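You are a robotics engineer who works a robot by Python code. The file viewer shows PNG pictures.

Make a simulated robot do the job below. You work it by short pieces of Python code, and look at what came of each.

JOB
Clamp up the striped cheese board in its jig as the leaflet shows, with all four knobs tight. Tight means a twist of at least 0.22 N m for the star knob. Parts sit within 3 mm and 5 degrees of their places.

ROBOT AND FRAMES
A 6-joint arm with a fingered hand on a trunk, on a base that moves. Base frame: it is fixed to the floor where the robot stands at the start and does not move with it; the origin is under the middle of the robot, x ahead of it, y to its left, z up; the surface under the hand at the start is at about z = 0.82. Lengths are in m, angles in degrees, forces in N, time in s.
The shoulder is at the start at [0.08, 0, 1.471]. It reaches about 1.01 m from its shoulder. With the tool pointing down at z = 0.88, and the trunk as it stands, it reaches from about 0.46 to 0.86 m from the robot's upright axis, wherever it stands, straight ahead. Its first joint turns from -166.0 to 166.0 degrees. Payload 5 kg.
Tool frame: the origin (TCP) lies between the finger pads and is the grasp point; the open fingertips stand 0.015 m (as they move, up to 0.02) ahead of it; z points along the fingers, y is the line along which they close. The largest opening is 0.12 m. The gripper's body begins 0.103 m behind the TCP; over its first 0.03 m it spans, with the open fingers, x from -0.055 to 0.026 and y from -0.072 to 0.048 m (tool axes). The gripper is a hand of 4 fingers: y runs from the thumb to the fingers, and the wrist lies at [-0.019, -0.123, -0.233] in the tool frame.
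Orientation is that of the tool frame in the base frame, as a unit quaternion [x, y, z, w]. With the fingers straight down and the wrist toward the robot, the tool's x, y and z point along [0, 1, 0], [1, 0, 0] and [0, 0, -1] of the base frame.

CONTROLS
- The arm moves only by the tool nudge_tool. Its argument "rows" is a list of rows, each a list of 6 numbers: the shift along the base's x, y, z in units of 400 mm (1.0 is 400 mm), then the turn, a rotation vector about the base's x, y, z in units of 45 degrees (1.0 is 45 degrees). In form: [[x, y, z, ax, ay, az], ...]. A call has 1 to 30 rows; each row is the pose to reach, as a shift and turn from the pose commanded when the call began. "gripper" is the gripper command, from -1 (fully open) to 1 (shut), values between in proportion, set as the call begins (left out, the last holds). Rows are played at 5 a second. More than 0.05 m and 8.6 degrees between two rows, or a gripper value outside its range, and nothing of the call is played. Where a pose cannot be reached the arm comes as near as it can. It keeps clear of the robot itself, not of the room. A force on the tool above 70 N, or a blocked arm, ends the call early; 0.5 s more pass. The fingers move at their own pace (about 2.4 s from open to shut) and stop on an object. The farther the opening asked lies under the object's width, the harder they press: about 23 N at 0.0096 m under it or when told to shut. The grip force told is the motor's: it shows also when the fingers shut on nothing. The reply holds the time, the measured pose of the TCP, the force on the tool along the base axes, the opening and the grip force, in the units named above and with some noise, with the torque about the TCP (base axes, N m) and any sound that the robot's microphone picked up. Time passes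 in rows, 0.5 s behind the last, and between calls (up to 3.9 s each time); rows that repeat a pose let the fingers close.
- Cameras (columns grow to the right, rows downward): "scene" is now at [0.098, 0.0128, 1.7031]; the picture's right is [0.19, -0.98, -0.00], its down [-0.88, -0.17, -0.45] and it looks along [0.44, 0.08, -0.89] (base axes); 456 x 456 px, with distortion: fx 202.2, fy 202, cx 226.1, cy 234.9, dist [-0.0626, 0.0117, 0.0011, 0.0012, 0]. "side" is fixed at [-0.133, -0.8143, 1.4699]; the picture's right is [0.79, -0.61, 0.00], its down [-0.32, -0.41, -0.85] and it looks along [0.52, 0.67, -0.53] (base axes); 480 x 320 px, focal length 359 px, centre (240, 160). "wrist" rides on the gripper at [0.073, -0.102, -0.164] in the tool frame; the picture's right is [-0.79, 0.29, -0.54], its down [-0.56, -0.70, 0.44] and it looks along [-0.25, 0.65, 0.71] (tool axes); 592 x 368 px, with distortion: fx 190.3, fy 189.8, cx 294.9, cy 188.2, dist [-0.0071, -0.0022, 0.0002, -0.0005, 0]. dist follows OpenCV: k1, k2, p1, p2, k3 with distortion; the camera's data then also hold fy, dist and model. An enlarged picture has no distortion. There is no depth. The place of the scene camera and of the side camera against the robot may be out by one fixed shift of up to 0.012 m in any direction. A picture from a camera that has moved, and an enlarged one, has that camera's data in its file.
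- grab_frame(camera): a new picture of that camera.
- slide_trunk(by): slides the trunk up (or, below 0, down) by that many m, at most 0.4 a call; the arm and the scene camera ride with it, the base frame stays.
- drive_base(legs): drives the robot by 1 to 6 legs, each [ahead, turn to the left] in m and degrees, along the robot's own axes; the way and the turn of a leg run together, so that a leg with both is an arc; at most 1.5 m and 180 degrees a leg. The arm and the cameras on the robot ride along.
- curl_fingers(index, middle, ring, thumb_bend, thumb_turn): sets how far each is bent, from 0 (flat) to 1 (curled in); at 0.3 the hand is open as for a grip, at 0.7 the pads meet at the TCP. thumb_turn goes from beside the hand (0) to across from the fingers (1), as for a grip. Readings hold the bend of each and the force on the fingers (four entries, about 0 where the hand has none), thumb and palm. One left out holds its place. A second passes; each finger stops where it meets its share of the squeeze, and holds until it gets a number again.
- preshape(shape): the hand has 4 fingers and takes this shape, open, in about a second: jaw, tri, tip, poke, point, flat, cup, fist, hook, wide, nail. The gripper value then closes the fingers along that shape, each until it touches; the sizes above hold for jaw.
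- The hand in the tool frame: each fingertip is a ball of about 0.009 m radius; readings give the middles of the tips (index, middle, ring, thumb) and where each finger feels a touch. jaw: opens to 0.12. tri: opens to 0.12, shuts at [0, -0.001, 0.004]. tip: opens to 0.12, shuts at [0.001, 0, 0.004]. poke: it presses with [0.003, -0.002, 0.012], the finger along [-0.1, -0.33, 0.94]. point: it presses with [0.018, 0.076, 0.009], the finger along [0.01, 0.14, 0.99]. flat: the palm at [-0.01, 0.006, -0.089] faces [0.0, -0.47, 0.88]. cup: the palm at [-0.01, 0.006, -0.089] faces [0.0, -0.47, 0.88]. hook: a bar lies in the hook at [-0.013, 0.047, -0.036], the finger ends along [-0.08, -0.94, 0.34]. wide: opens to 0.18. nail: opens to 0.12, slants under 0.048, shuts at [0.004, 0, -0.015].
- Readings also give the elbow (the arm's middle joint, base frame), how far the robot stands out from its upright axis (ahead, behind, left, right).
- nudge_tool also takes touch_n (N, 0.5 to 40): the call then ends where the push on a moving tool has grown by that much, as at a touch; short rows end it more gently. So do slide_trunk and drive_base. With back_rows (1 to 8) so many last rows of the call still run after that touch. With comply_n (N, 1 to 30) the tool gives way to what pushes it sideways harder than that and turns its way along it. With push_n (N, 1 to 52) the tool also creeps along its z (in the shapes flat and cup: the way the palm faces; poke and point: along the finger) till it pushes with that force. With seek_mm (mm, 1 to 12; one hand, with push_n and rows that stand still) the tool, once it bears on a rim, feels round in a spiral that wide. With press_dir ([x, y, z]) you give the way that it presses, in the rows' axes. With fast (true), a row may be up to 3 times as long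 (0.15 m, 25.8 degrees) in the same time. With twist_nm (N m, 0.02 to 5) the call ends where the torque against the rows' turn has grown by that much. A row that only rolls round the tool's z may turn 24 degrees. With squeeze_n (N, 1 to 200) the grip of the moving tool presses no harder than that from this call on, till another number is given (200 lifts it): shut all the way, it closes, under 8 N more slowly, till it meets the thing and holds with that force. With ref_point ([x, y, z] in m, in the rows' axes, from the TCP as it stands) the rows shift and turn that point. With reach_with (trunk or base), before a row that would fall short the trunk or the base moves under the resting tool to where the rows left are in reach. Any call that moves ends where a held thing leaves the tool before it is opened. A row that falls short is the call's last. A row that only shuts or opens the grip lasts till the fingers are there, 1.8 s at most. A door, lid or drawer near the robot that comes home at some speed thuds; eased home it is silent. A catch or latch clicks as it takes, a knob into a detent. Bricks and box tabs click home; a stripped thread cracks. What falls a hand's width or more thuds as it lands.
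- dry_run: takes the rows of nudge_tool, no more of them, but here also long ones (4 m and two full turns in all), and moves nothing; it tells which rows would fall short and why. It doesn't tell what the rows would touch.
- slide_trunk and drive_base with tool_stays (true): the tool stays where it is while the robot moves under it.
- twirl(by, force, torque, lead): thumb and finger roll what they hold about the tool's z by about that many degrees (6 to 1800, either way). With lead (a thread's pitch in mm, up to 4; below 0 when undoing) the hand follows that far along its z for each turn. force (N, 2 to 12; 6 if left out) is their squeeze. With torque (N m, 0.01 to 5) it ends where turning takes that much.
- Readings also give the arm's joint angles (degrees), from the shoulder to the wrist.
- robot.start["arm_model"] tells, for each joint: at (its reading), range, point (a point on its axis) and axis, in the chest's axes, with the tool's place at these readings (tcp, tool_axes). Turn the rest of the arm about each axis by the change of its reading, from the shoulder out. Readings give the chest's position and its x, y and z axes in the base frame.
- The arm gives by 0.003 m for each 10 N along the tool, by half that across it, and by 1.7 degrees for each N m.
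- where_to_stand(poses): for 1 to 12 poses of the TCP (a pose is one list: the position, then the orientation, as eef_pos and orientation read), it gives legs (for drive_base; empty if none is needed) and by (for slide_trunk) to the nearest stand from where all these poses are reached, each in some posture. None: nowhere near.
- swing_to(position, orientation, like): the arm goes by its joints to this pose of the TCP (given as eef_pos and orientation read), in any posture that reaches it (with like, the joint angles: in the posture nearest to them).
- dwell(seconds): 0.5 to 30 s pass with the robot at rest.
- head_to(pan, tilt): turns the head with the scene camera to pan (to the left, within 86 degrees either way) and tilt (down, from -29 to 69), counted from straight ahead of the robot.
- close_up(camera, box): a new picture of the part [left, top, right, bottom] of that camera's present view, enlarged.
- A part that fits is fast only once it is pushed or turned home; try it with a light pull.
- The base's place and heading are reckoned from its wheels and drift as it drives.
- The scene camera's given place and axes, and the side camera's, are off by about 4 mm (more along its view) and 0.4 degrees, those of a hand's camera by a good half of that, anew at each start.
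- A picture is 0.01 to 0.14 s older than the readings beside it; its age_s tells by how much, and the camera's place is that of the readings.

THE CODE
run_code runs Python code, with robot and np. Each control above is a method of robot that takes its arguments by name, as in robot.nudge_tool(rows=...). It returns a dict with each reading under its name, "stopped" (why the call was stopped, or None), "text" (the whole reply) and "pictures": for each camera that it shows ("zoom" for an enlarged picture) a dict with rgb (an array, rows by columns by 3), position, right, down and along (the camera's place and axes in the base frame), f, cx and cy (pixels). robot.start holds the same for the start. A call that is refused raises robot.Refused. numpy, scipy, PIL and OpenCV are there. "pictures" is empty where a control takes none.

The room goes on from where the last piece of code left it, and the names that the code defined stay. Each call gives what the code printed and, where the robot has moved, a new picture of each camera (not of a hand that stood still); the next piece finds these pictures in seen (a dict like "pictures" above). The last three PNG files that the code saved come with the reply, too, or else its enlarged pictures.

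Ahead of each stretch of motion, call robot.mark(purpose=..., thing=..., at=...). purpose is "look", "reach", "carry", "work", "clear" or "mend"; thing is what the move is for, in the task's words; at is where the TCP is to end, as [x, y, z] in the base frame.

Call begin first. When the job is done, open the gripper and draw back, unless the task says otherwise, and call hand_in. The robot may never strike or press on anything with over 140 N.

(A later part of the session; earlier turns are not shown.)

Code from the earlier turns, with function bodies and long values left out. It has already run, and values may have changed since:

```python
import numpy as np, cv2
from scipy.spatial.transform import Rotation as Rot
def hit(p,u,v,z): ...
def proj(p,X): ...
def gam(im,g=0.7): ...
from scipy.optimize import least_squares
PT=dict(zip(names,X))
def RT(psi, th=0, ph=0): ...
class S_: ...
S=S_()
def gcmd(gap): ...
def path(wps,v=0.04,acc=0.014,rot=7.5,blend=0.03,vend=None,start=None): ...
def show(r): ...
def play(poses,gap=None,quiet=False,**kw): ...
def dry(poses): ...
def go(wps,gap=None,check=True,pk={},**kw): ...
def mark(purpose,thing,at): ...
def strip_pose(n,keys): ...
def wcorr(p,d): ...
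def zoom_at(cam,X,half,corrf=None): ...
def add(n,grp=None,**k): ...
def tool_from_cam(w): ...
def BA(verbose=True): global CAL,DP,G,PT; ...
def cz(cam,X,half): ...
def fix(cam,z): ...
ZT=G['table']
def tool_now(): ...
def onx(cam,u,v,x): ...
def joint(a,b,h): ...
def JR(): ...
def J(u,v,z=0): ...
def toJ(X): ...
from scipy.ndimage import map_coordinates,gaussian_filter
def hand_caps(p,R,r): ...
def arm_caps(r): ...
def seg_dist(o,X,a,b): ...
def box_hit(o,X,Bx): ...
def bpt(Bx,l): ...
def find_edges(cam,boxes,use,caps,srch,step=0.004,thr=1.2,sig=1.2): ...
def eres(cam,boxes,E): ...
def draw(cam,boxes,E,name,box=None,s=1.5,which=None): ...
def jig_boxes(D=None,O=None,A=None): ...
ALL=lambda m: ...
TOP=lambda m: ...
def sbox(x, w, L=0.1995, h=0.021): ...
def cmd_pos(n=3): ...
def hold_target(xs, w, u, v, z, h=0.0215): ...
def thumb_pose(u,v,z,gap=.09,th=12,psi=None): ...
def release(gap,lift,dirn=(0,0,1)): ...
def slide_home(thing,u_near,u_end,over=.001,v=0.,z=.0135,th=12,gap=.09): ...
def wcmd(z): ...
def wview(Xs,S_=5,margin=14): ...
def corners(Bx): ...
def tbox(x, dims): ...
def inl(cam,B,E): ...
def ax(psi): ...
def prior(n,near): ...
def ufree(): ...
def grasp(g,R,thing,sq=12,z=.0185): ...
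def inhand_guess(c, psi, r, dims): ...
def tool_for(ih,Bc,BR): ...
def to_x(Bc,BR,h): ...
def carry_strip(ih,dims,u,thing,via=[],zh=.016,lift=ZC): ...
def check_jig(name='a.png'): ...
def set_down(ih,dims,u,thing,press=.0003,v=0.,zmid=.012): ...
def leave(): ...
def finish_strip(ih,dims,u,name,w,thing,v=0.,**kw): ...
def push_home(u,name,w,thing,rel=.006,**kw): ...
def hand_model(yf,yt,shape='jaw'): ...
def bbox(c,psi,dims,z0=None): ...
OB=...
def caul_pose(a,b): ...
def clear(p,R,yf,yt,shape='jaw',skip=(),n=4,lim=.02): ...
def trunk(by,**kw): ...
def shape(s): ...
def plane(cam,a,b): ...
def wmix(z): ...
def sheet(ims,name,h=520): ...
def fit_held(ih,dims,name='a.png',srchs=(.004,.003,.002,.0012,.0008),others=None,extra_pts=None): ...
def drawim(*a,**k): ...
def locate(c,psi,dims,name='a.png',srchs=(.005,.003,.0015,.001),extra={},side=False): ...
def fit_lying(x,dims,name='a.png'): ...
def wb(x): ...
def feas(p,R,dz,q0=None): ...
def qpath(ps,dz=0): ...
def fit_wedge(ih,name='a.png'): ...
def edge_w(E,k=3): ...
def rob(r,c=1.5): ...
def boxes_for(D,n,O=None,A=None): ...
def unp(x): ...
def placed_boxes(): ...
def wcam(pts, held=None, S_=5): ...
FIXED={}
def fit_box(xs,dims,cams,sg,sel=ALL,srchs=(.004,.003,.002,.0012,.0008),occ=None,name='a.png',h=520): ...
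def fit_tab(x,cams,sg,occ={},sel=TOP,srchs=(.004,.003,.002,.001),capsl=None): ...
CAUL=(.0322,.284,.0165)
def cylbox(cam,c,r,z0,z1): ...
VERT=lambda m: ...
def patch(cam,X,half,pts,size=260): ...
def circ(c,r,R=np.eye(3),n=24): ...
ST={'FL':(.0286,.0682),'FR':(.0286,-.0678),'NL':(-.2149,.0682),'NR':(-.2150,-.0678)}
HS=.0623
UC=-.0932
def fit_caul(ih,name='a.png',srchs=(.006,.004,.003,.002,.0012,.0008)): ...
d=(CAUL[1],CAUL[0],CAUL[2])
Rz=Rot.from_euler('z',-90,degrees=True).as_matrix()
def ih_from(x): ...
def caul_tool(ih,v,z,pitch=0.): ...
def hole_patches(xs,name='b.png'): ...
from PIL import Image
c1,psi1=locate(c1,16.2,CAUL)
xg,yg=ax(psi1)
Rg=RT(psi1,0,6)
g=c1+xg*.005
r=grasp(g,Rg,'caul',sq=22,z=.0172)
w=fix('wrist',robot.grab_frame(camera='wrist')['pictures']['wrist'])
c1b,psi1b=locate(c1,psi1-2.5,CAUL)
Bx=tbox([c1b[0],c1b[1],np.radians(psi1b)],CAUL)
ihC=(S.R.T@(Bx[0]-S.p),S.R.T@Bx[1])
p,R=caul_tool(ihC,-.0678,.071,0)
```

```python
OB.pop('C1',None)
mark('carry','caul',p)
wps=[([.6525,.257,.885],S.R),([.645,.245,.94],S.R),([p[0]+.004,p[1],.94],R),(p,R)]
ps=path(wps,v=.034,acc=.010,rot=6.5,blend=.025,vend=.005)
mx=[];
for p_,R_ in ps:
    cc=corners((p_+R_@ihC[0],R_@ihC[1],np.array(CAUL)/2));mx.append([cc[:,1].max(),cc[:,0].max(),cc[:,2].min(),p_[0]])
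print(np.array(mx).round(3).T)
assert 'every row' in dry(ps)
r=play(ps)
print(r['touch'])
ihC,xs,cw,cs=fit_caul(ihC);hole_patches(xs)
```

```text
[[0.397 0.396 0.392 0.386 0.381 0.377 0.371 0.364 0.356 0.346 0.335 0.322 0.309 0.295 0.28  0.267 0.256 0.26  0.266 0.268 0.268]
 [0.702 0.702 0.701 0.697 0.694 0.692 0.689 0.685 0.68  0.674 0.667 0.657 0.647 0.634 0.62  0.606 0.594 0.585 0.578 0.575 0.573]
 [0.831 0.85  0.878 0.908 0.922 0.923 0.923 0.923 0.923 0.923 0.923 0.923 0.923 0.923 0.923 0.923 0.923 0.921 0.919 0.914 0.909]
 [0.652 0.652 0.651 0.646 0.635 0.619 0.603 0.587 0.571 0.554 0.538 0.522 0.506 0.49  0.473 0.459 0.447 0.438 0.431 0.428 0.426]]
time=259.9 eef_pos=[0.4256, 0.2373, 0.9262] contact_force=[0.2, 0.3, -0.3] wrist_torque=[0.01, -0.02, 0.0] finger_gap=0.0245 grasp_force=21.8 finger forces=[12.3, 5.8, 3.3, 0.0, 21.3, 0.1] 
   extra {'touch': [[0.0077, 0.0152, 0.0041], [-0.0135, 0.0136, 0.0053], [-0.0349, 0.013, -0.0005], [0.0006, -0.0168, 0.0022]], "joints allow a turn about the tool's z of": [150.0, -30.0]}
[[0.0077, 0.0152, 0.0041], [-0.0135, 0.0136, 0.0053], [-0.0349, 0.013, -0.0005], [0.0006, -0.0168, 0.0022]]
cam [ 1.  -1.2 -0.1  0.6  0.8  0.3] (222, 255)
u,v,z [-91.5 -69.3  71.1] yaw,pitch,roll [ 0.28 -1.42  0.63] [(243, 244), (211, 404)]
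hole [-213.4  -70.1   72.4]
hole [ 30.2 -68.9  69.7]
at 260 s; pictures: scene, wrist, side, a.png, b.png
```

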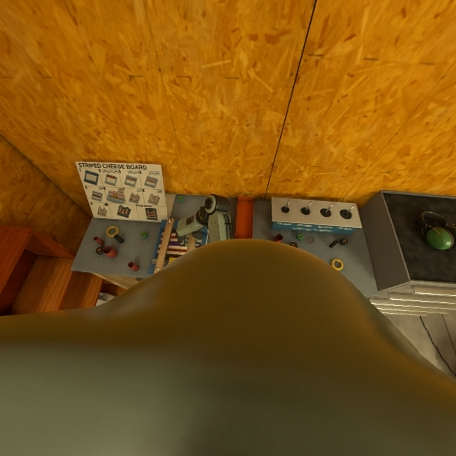

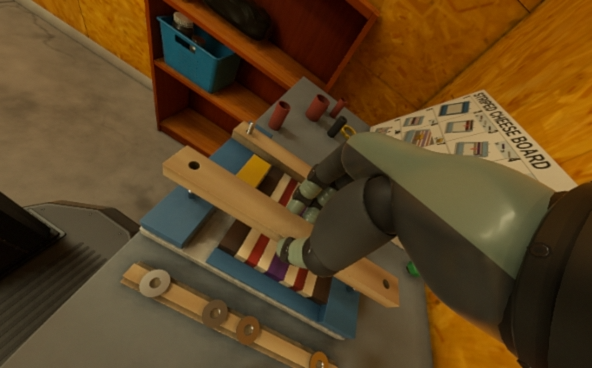

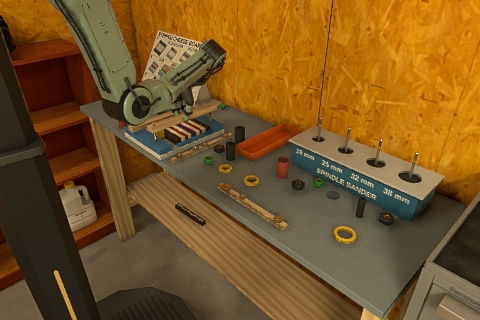

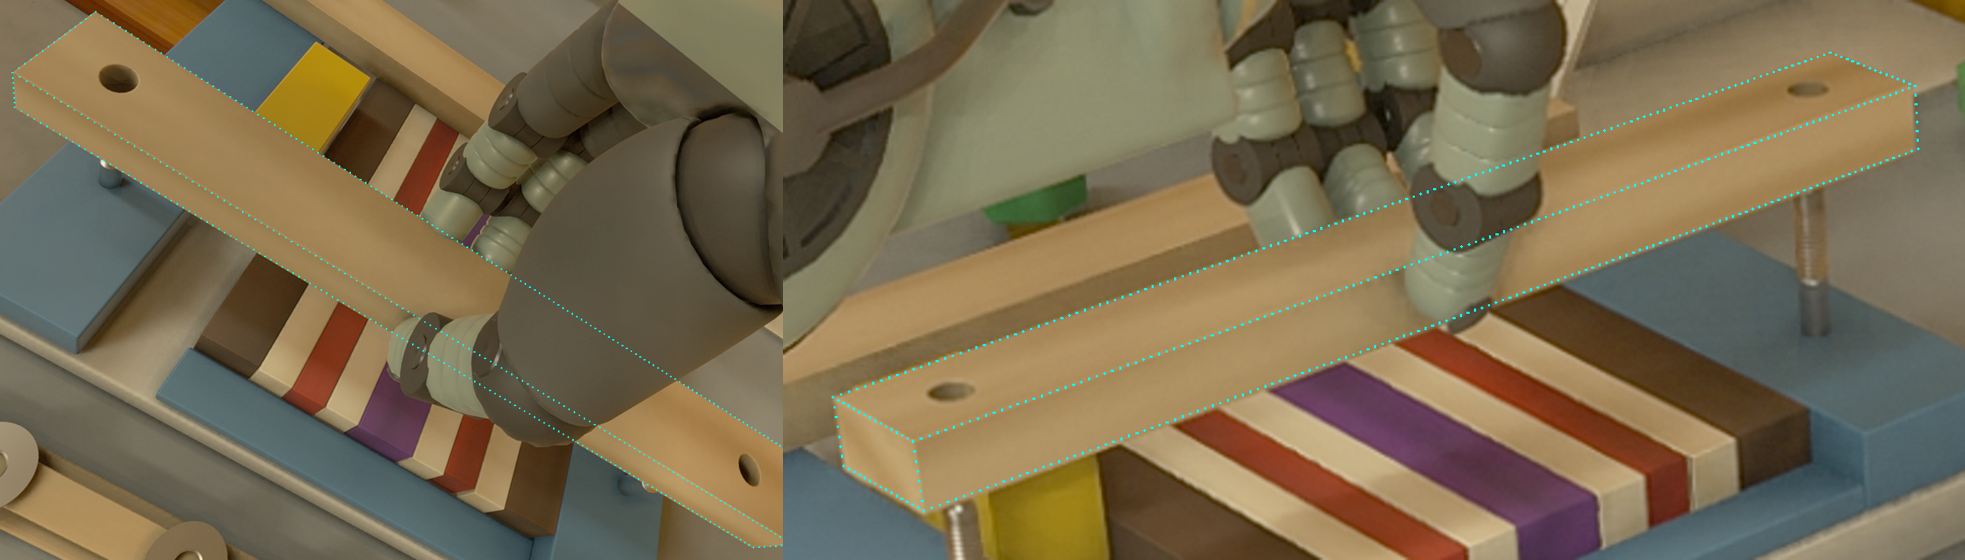

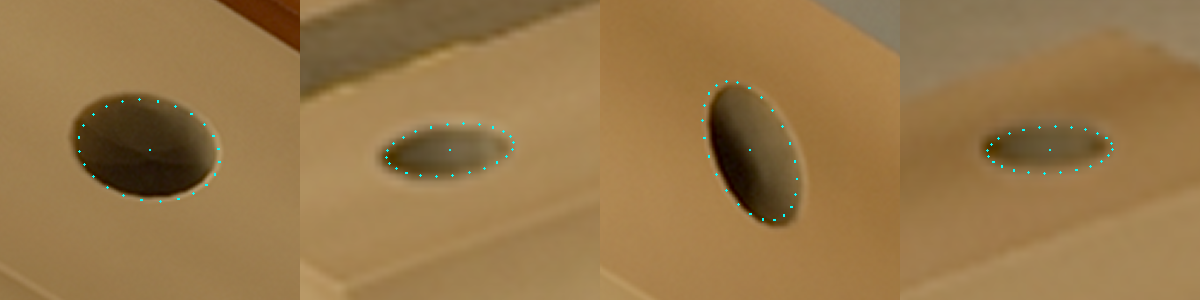

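```python
w1=caul_tool(ihC,-.0678,.067,0.2);w2=caul_tool(ihC,-.0678,.054,0.1)
print((w1[0]-S.p)*1000)
mark('carry','caul',w2[0])
r=go([w1,w2],pk=dict(v=.003,acc=.002,blend=.001),touch_n=3.5)
if r['stopped']: S.p=cmd_pos()
ihC,xs,cw,cs=fit_caul(ihC,srchs=(.003,.002,.0012,.0008));hole_patches(xs)
```

```text
[-1.869   1.0849 -4.068 ]
time=261.6 eef_pos=[0.4245, 0.2369, 0.9101] contact_force=[0.0, 0.1, 0.2] wrist_torque=[-0.01, 0.13, 0.0] finger_gap=0.0252 grasp_force=21.8 finger forces=[12.9, 5.6, 4.1, 0.1, 22.5, 0.0] 
   extra {'touch': [[0.0075, 0.0147, 0.005], [-0.0146, 0.0149, 0.0032], [-0.0363, 0.014, 0.0006], [0.0001, -0.0174, 0.0027]], "joints allow a turn about the tool's z of": [160.0, -30.0]}
cam [ 1.2 -1.3 -0.   1.2  0.9 -1.2] (237, 265)
u,v,z [-95.4 -68.   55.5] yaw,pitch,roll [-0.31  0.73  1.12] [(139, 192), (105, 300)]
hole [-217.4  -67.3   57.9]
hole [ 26.2 -68.6  53.1]
at 262 s; pictures: scene, wrist, side, b.png
```

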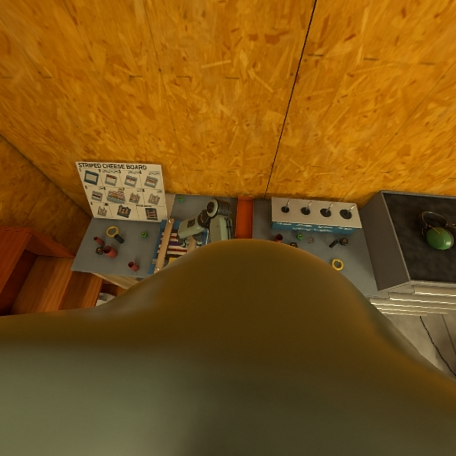

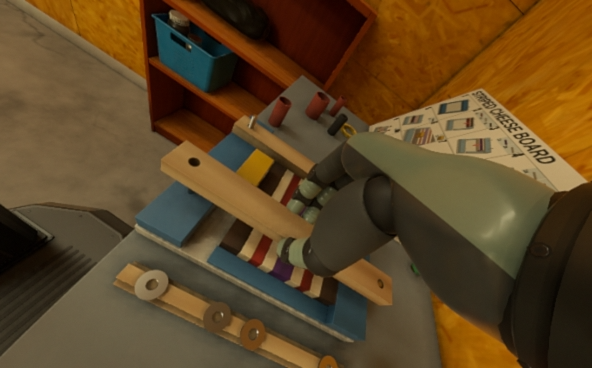

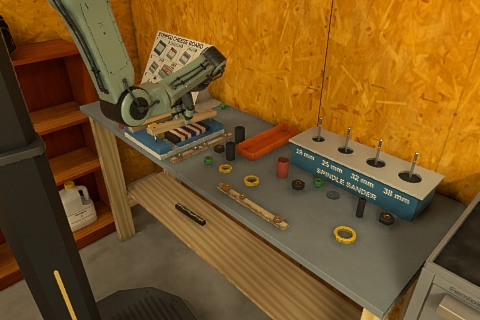

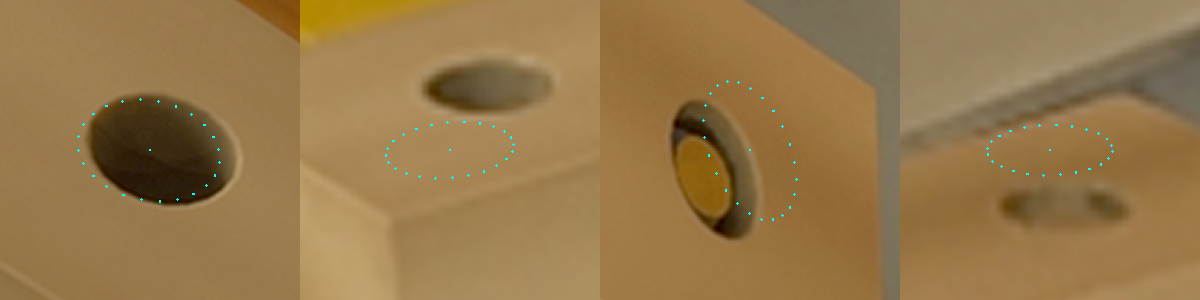

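```python
x_=xs.copy();x_[5]=np.radians(3.6);x_[0]=-.093;x_[2]=.055
ihC,xs,cw,cs=fit_caul(ih_from(x_),srchs=(.003,.002,.0012,.0008));hole_patches(xs)
ims=[]
for k in('NR','FR'):
    u_,v_=ST[k]
    for c_ in(cw,cs):
        ims.append(patch(c_,J(u_,v_,.045),.03,np.r_[circ(J(u_,v_,.0215),.004),circ(J(u_,v_,.04),.004),circ(J(u_,v_,HS),.004)],450))
sheet(ims,'c.png',450)
```

```text
cam [ 1.2 -1.3 -0.1  1.3  0.9 -1.1] (228, 259)
u,v,z [-92.9 -68.9  54.8] yaw,pitch,roll [0.65 0.58 3.89] [(246, 260), (246, 419)]
hole [-215.   -70.2   63.1]
hole [ 28.  -67.4  46.6]
at 262 s; pictures: b.png, c.png
```

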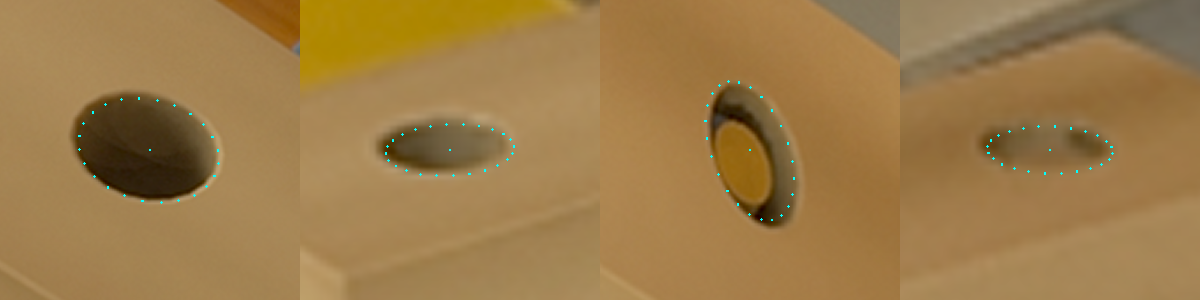

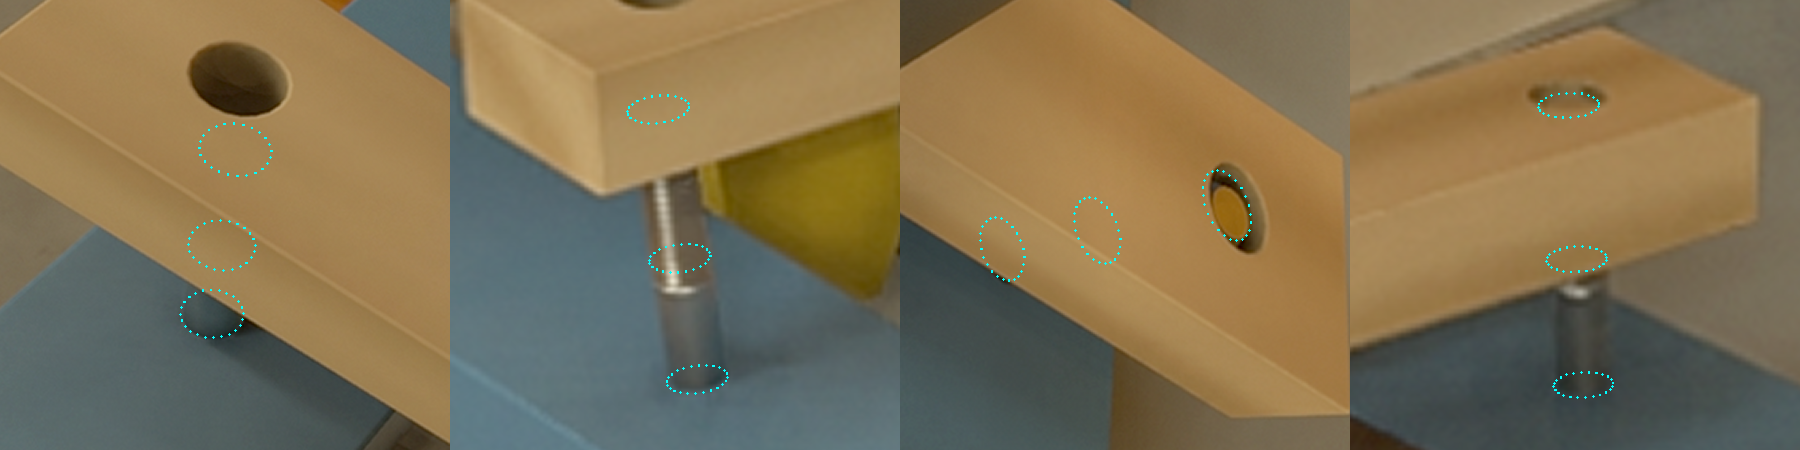

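```python
def caul_holes(ih,vn,zn,vf,zf,u=UC):
    Bx=sbox([u,(vn+vf)/2,(zn+zf)/2,np.arctan2(vf-vn,.2436),0,0],*d)
    Rr=Bx[1]@Rot.from_euler('y',np.arctan2(zn-zf,.2436)).as_matrix()
    return tool_for(ih,Bx[0],Rr@Rz.T)
wA=caul_holes(ihC,-.0672,.0648,-.0676,.047,u=-.0928);wB=caul_holes(ihC,-.0672,.055,-.0676,.046,u=-.093)
print((wA[0]-S.p)*1000,np.degrees(Rot.from_matrix(wA[1]@S.R.T).as_rotvec()),(wB[0]-S.p)*1000,np.degrees(Rot.from_matrix(wB[1]@S.R.T).as_rotvec()))
mark('mend','caul',wB[0])
ps=[wA,wA]+path([wB],v=.002,acc=.002,rot=.8,start=wA)
r=play(ps,touch_n=3.5)
if r['stopped']: S.p=cmd_pos()
ihC,xs,cw,cs=fit_caul(ihC,srchs=(.005,.004,.003,.002,.0012,.0008));hole_patches(xs)
```

```text
[0.018  1.6797 1.1033] [-0.6543  0.2294 -0.7041] [-0.4664  1.6312 -4.5219] [-0.4374 -1.8225 -0.7153]
time=263.1 eef_pos=[0.4245, 0.2407, 0.904] contact_force=[0.0, -0.1, -0.5] wrist_torque=[0.01, -0.02, 0.0] finger_gap=0.0252 grasp_force=22.6 finger forces=[12.3, 5.4, 4.6, 0.0, 22.2, 0.0] 
   extra {'touch': [[0.0079, 0.0152, 0.0057], [-0.0132, 0.014, 0.0038], [-0.0356, 0.0148, 0.0], [0.0005, -0.0172, 0.0032]], "joints allow a turn about the tool's z of": [160.0, -40.0]}
cam [ 0.9 -1.3 -1.2  0.8  1.1  1.2] (240, 252)
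u,v,z [-93.5 -66.5  48.6] yaw,pitch,roll [-0.03 -0.28 -0.28] [(246, 256), (229, 419)]
hole [-215.2  -66.5   48. ]
hole [ 28.4 -66.6  49.2]
at 263 s; pictures: scene, wrist, side, a.png, b.png
```

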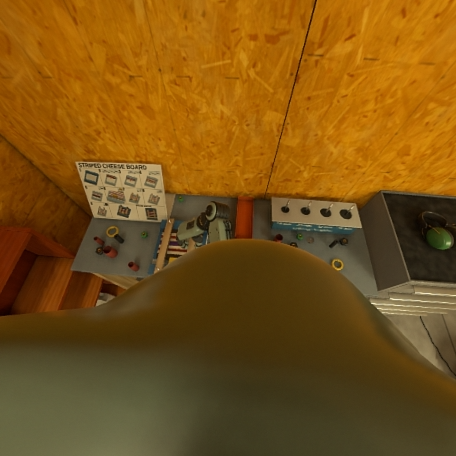

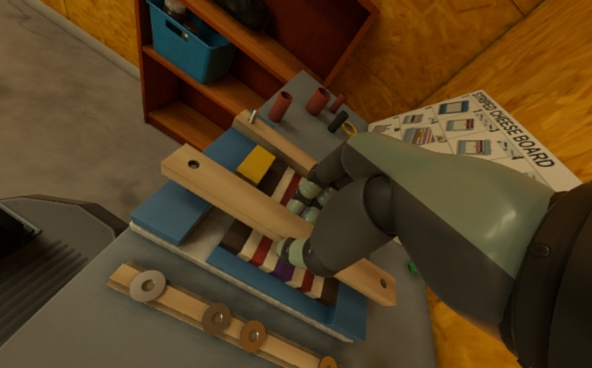

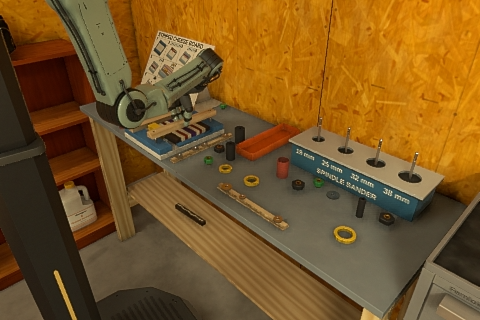

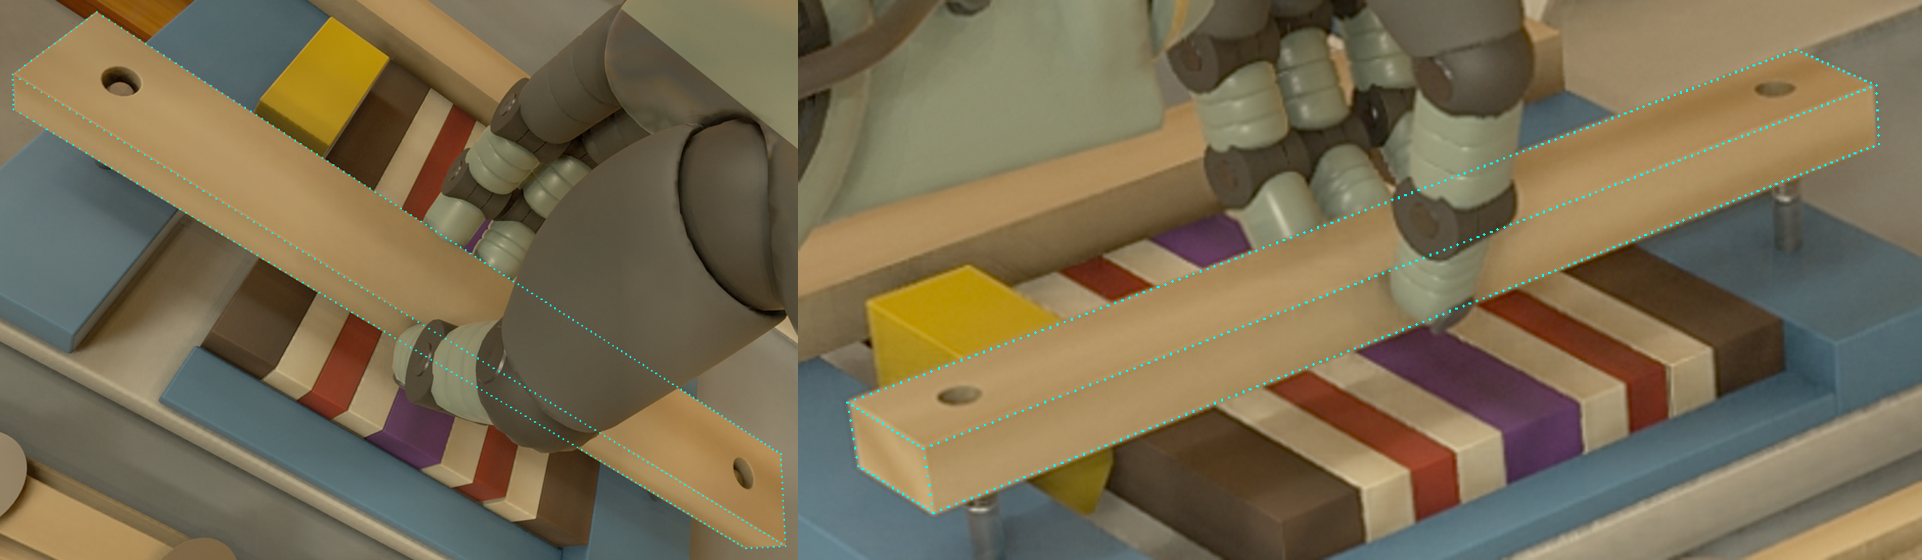

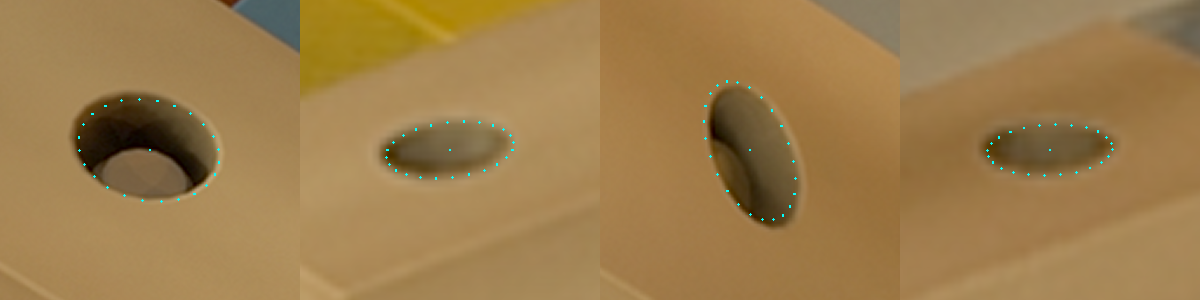

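```python
p,R=caul_holes(ihC,-.0673,.021,-.0673,.021,u=-.0933)
mark('carry','caul',p)
r=go([(p,R)],pk=dict(v=.005,acc=.003,vend=.0015),touch_n=3.5)
if r['stopped']: S.p=cmd_pos();S.R=R
ihC,xs,cw,cs=fit_caul(ihC,srchs=(.003,.002,.0012,.0008));hole_patches(xs)
```

```text
time=265.0 eef_pos=[0.4252, 0.2384, 0.8781] contact_force=[-0.3, 0.0, 0.5] wrist_torque=[-0.01, 0.06, 0.0] finger_gap=0.0254 grasp_force=22.2 finger forces=[12.4, 5.7, 3.6, 0.0, 22.1, 0.0] 
   extra {'touch': [[0.0082, 0.0151, 0.0046], [-0.0134, 0.0144, 0.0037], [-0.0368, 0.014, 0.0002], [0.001, -0.0165, 0.0032]], "joints allow a turn about the tool's z of": [170.0, -50.0]}
cam [ 1.3 -1.4 -0.3 -0.1  0.4 -0.4] (209, 233)
u,v,z [-92.6 -67.8  22.6] yaw,pitch,roll [-0.12 -0.53 -0.05] [(234, 244), (268, 419)]
hole [-214.4  -67.7   22.5]
hole [ 29.2 -68.1  22.7]
at 265 s; pictures: scene, wrist, side, a.png, b.png
```

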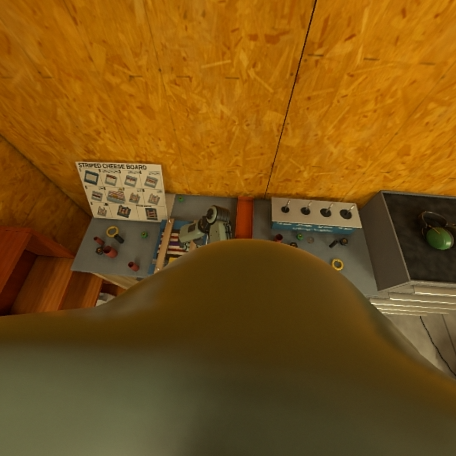

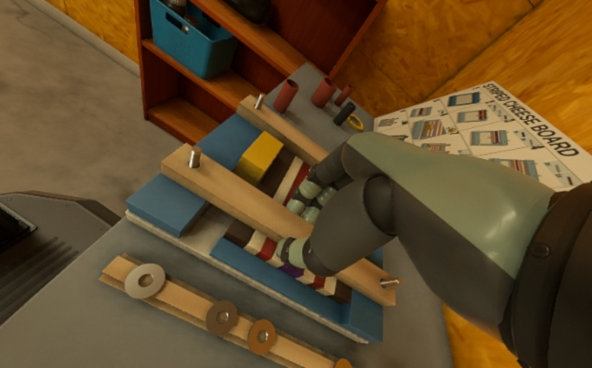

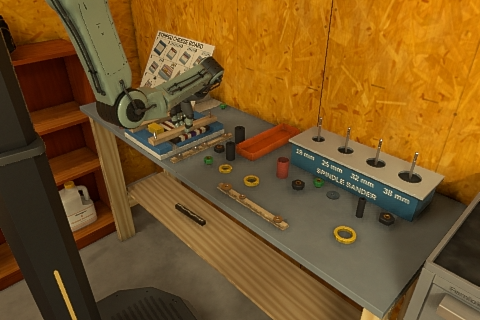

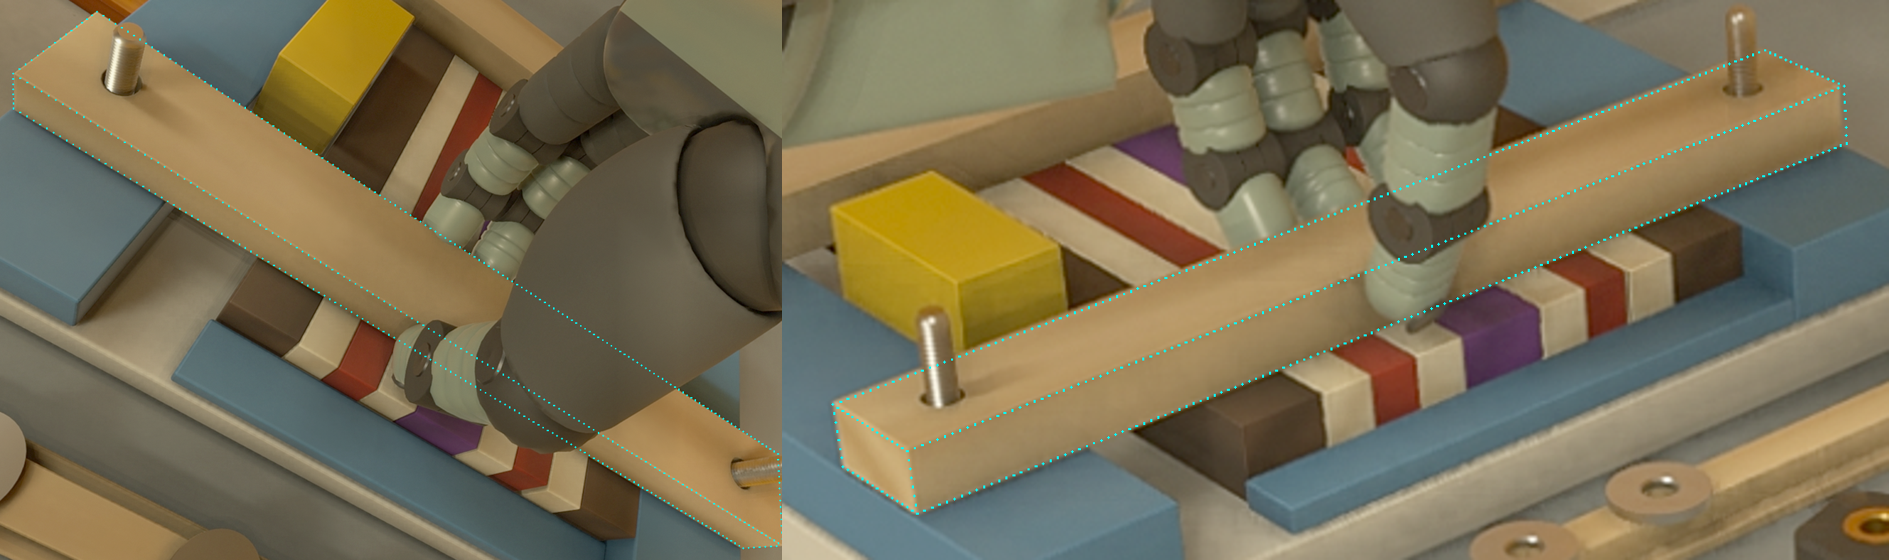

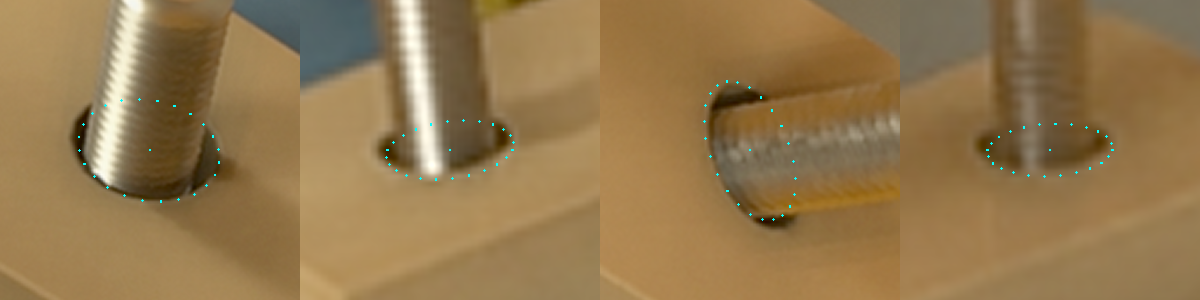

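```python
FIXED['caulR']=sbox([UC+.0003,-.0678,.0218,0,0,0],*d);OB['caulR']=FIXED['caulR']
ims=[]
for k in('w1','w2','w3','w4'):
    X=PT[k];print(k,X)
ims=[];WV={}
for k in('w1','w2','w3'):
    X=PT[k];c_=wmix(wview(circ(X,.02),6));WV[k]=c_
    ims.append(patch(c_,X,.022,np.r_[circ(X,.0125),circ(X,.0045)],500))
sheet(ims,'a.png',500)
ims=[];SV={}
for k in('w1','w2','w3','w4'):
    X=PT[k];c_=cz('side',X,30);SV[k]=c_
    ims.append(patch(c_,X,.022,np.r_[circ(X,.0125),circ(X,.0045)],440))
sheet(ims,'b.png',440)
```

```text
w1 [0.3474 0.1393 0.8362]
w2 [0.4169 0.1465 0.8362]
w3 [0.4582 0.1504 0.8362]
w4 [0.5565 0.1611 0.8362]
at 265 s; pictures: a.png, b.png
```

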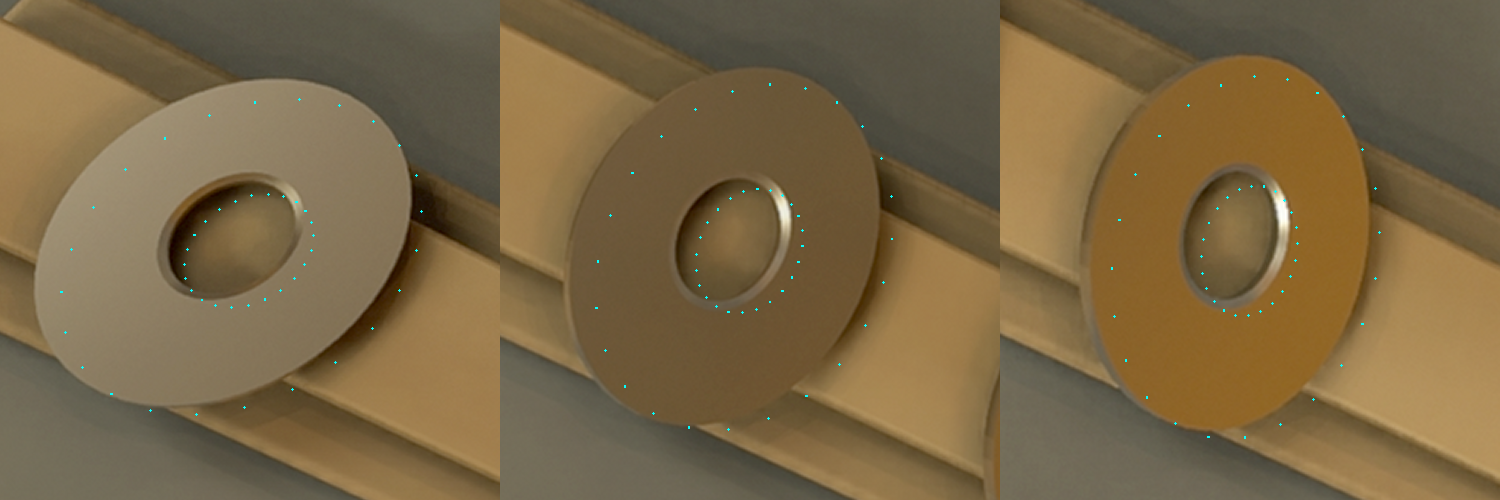

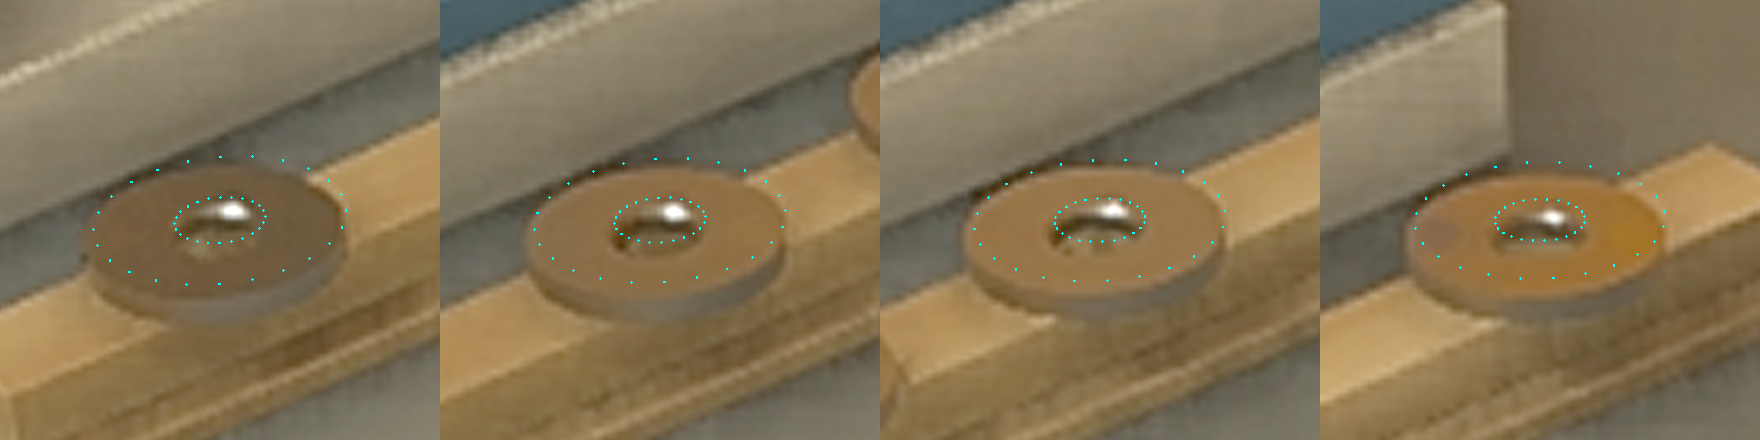

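```python
def Rn(rx,ry): return Rot.from_rotvec([rx,ry,0]).as_matrix()
def ring_pts(c,R,r,dz,t): return np.array(c)+np.stack([r*np.cos(t),r*np.sin(t),dz+0*t],1)@R.T
def ring_edges(cam,c,R,rings,caps,srch,boxes=(),n=48,thr=1.0,sig=1.2):
    # rings: (radius, dz, part) with part 'all','far','near'
    if 'sm' not in cam: cam['sm']=gaussian_filter(gam(cam['rgb']).astype(np.float32),(sig,sig,0))
    im=cam['sm'];H,W=im.shape[:2];o=np.array(cam['position']);out=[]
    for j,(r,dz,part) in enumerate(rings):
        t=np.linspace(0,2*np.pi,n,endpoint=False);X=ring_pts(c,R,r,dz,t);nr=np.stack([np.cos(t),np.sin(t),0*t],1)@R.T
        vw=(o-X)/np.linalg.norm(o-X,axis=1)[:,None];f=(nr*vw).sum(1)
        ok=np.ones(n,bool) if part=='all' else (f<0.02 if part=='far' else f>0.05)
        for Bo in boxes: ok&=~box_hit(o,X,Bo)
        for ca,cb,rr in caps: ok&=seg_dist(o,X,ca,cb)>rr
        P=proj(cam,X);T=proj(cam,ring_pts(c,R,r,dz,t+.02))-P;T/=np.linalg.norm(T,axis=1)[:,None];N=T[:,::-1]*[1,-1]
        for ti,Xi,p,tt,nn in zip(t[ok],X[ok],P[ok],T[ok],N[ok]):
            dep=(Xi-o)@cam['along'];k=int(max(2,srch*cam['f']/dep))
            if not(k+4<p[0]<W-k-4 and k+4<p[1]<H-k-4):continue
            s=np.arange(-k-1,k+1.01,.5);Q=p+s[:,None,None]*nn+np.arange(-1,2)[None,:,None]*tt
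            pr=np.stack([map_coordinates(im[...,q],[Q[...,1],Q[...,0]],order=1).mean(1) for q in range(3)],1)
            g=np.linalg.norm(pr[2:]-pr[:-2],axis=1);ss=s[1:-1]
            pk=[i for i in range(1,len(g)-1) if g[i]>=g[i-1] and g[i]>g[i+1] and g[i]>thr]
            if not pk:continue
            i=max(pk,key=lambda i:min(g[i],8)*np.exp(-.5*(ss[i]/k)**2*1.5))
            dd=ss[i]+.25*(g[i-1]-g[i+1])/(g[i-1]-2*g[i]+g[i+1])
            out.append((j,ti,p+dd*nn,nn,min(g[i]/4,1)))
    return out
def ring_res(cam,c,R,rings,E):
    if not E:return np.zeros(0)
    j=np.array([e[0] for e in E]);t=np.array([e[1] for e in E]);rr=np.array([rings[i][0] for i in j]);dz=np.array([rings[i][1] for i in j])
    P=proj(cam,ring_pts(c,R,rr,dz,t));return ((P-np.array([e[2] for e in E]))*np.array([e[3] for e in E])).sum(1)*np.array([e[4] for e in E])
def fit_rings(x0,sg,ringf,cams,caps=(),boxes=(),srchs=(.0025,.0015,.001,.0006,.0005),half=.02,size=420,wts=None):
    # x: centre(3), tilt(2), shape parameters
    x=np.array(x0,float);x0=x.copy();sg=np.array(sg);wts=wts or [1]*len(cams)
    for s in srchs:
        Es=[ring_edges(c_,x[:3],Rn(*x[3:5]),ringf(x,i),caps,s,boxes) for i,c_ in enumerate(cams)]
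        x=least_squares(lambda x:np.r_[np.concatenate([rob(ring_res(c_,x[:3],Rn(*x[3:5]),ringf(x,i),E),1.2 if s<.0012 else 3)*w for i,(c_,E,w) in enumerate(zip(cams,Es,wts))]),(x-x0)/sg],x,x_scale=.001,max_nfev=20).x
    ims=[];inf=[]
    for i,(c_,E) in enumerate(zip(cams,Es)):
        rg=ringf(x,i);pts=np.array([ring_pts(x[:3],Rn(*x[3:5]),rg[e[0]][0],rg[e[0]][1],np.array([e[1]]))[0] for e in E]+[x[:3]])
        ims.append(patch(c_,x[:3],half,pts,size));r_=ring_res(c_,x[:3],Rn(*x[3:5]),rg,E);inf.append((int((abs(r_)<1).sum()),len(E)))
    return x,ims,inf
def wrings(x,i): # x[5] outer radius, x[6] chamfer radius, x[7] thickness
    return [(x[5],0,'all'),(x[5],-x[7],'near')]+([(x[6],0,'all')] if i==0 else [])
cwj=wcam(np.r_[circ(PT['w1'],.02),circ(PT['w3'],.02),[J(-.235,-.12,.02),J(-.2,.05,.02),J(.05,-.12,.02)]],dict(held=sbox(xs,*d)),6)
ims=[];WF={}
for k in('w1','w2','w3'):
    x,im_,inf=fit_rings(np.r_[PT[k]+[-.001,0,-.001],0,0,.013,.005,.0026],[.003]*3+[.002]*2+[.001,.0005,.0005],wrings,[cwj,SV[k]],size=310)
    WF[k]=x;print(k,x[:3].round(4),(toJ(x[:3])*1000).round(1),(x[5:]*1000).round(2),inf);ims+=im_
sheet(ims,'a.png',310)
```

```text
cam [ 1.2 -1.1 -0.4 -0.5 -0.1 -0.3] (215, 238)
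w1 [0.3465 0.1383 0.8354] [-186.7 -158.3   -3. ] [13.    5.07  2.51] [(98, 107), (64, 69)]
w2 [0.4161 0.1451 0.8356] [-116.9 -158.5   -2.8] [12.99  4.44  2.76] [(95, 111), (69, 71)]
w3 [0.4576 0.1495 0.8357] [ -75.1 -158.3   -2.7] [12.97  5.07  3.11] [(97, 115), (67, 71)]
at 265 s; pictures: a.png
```

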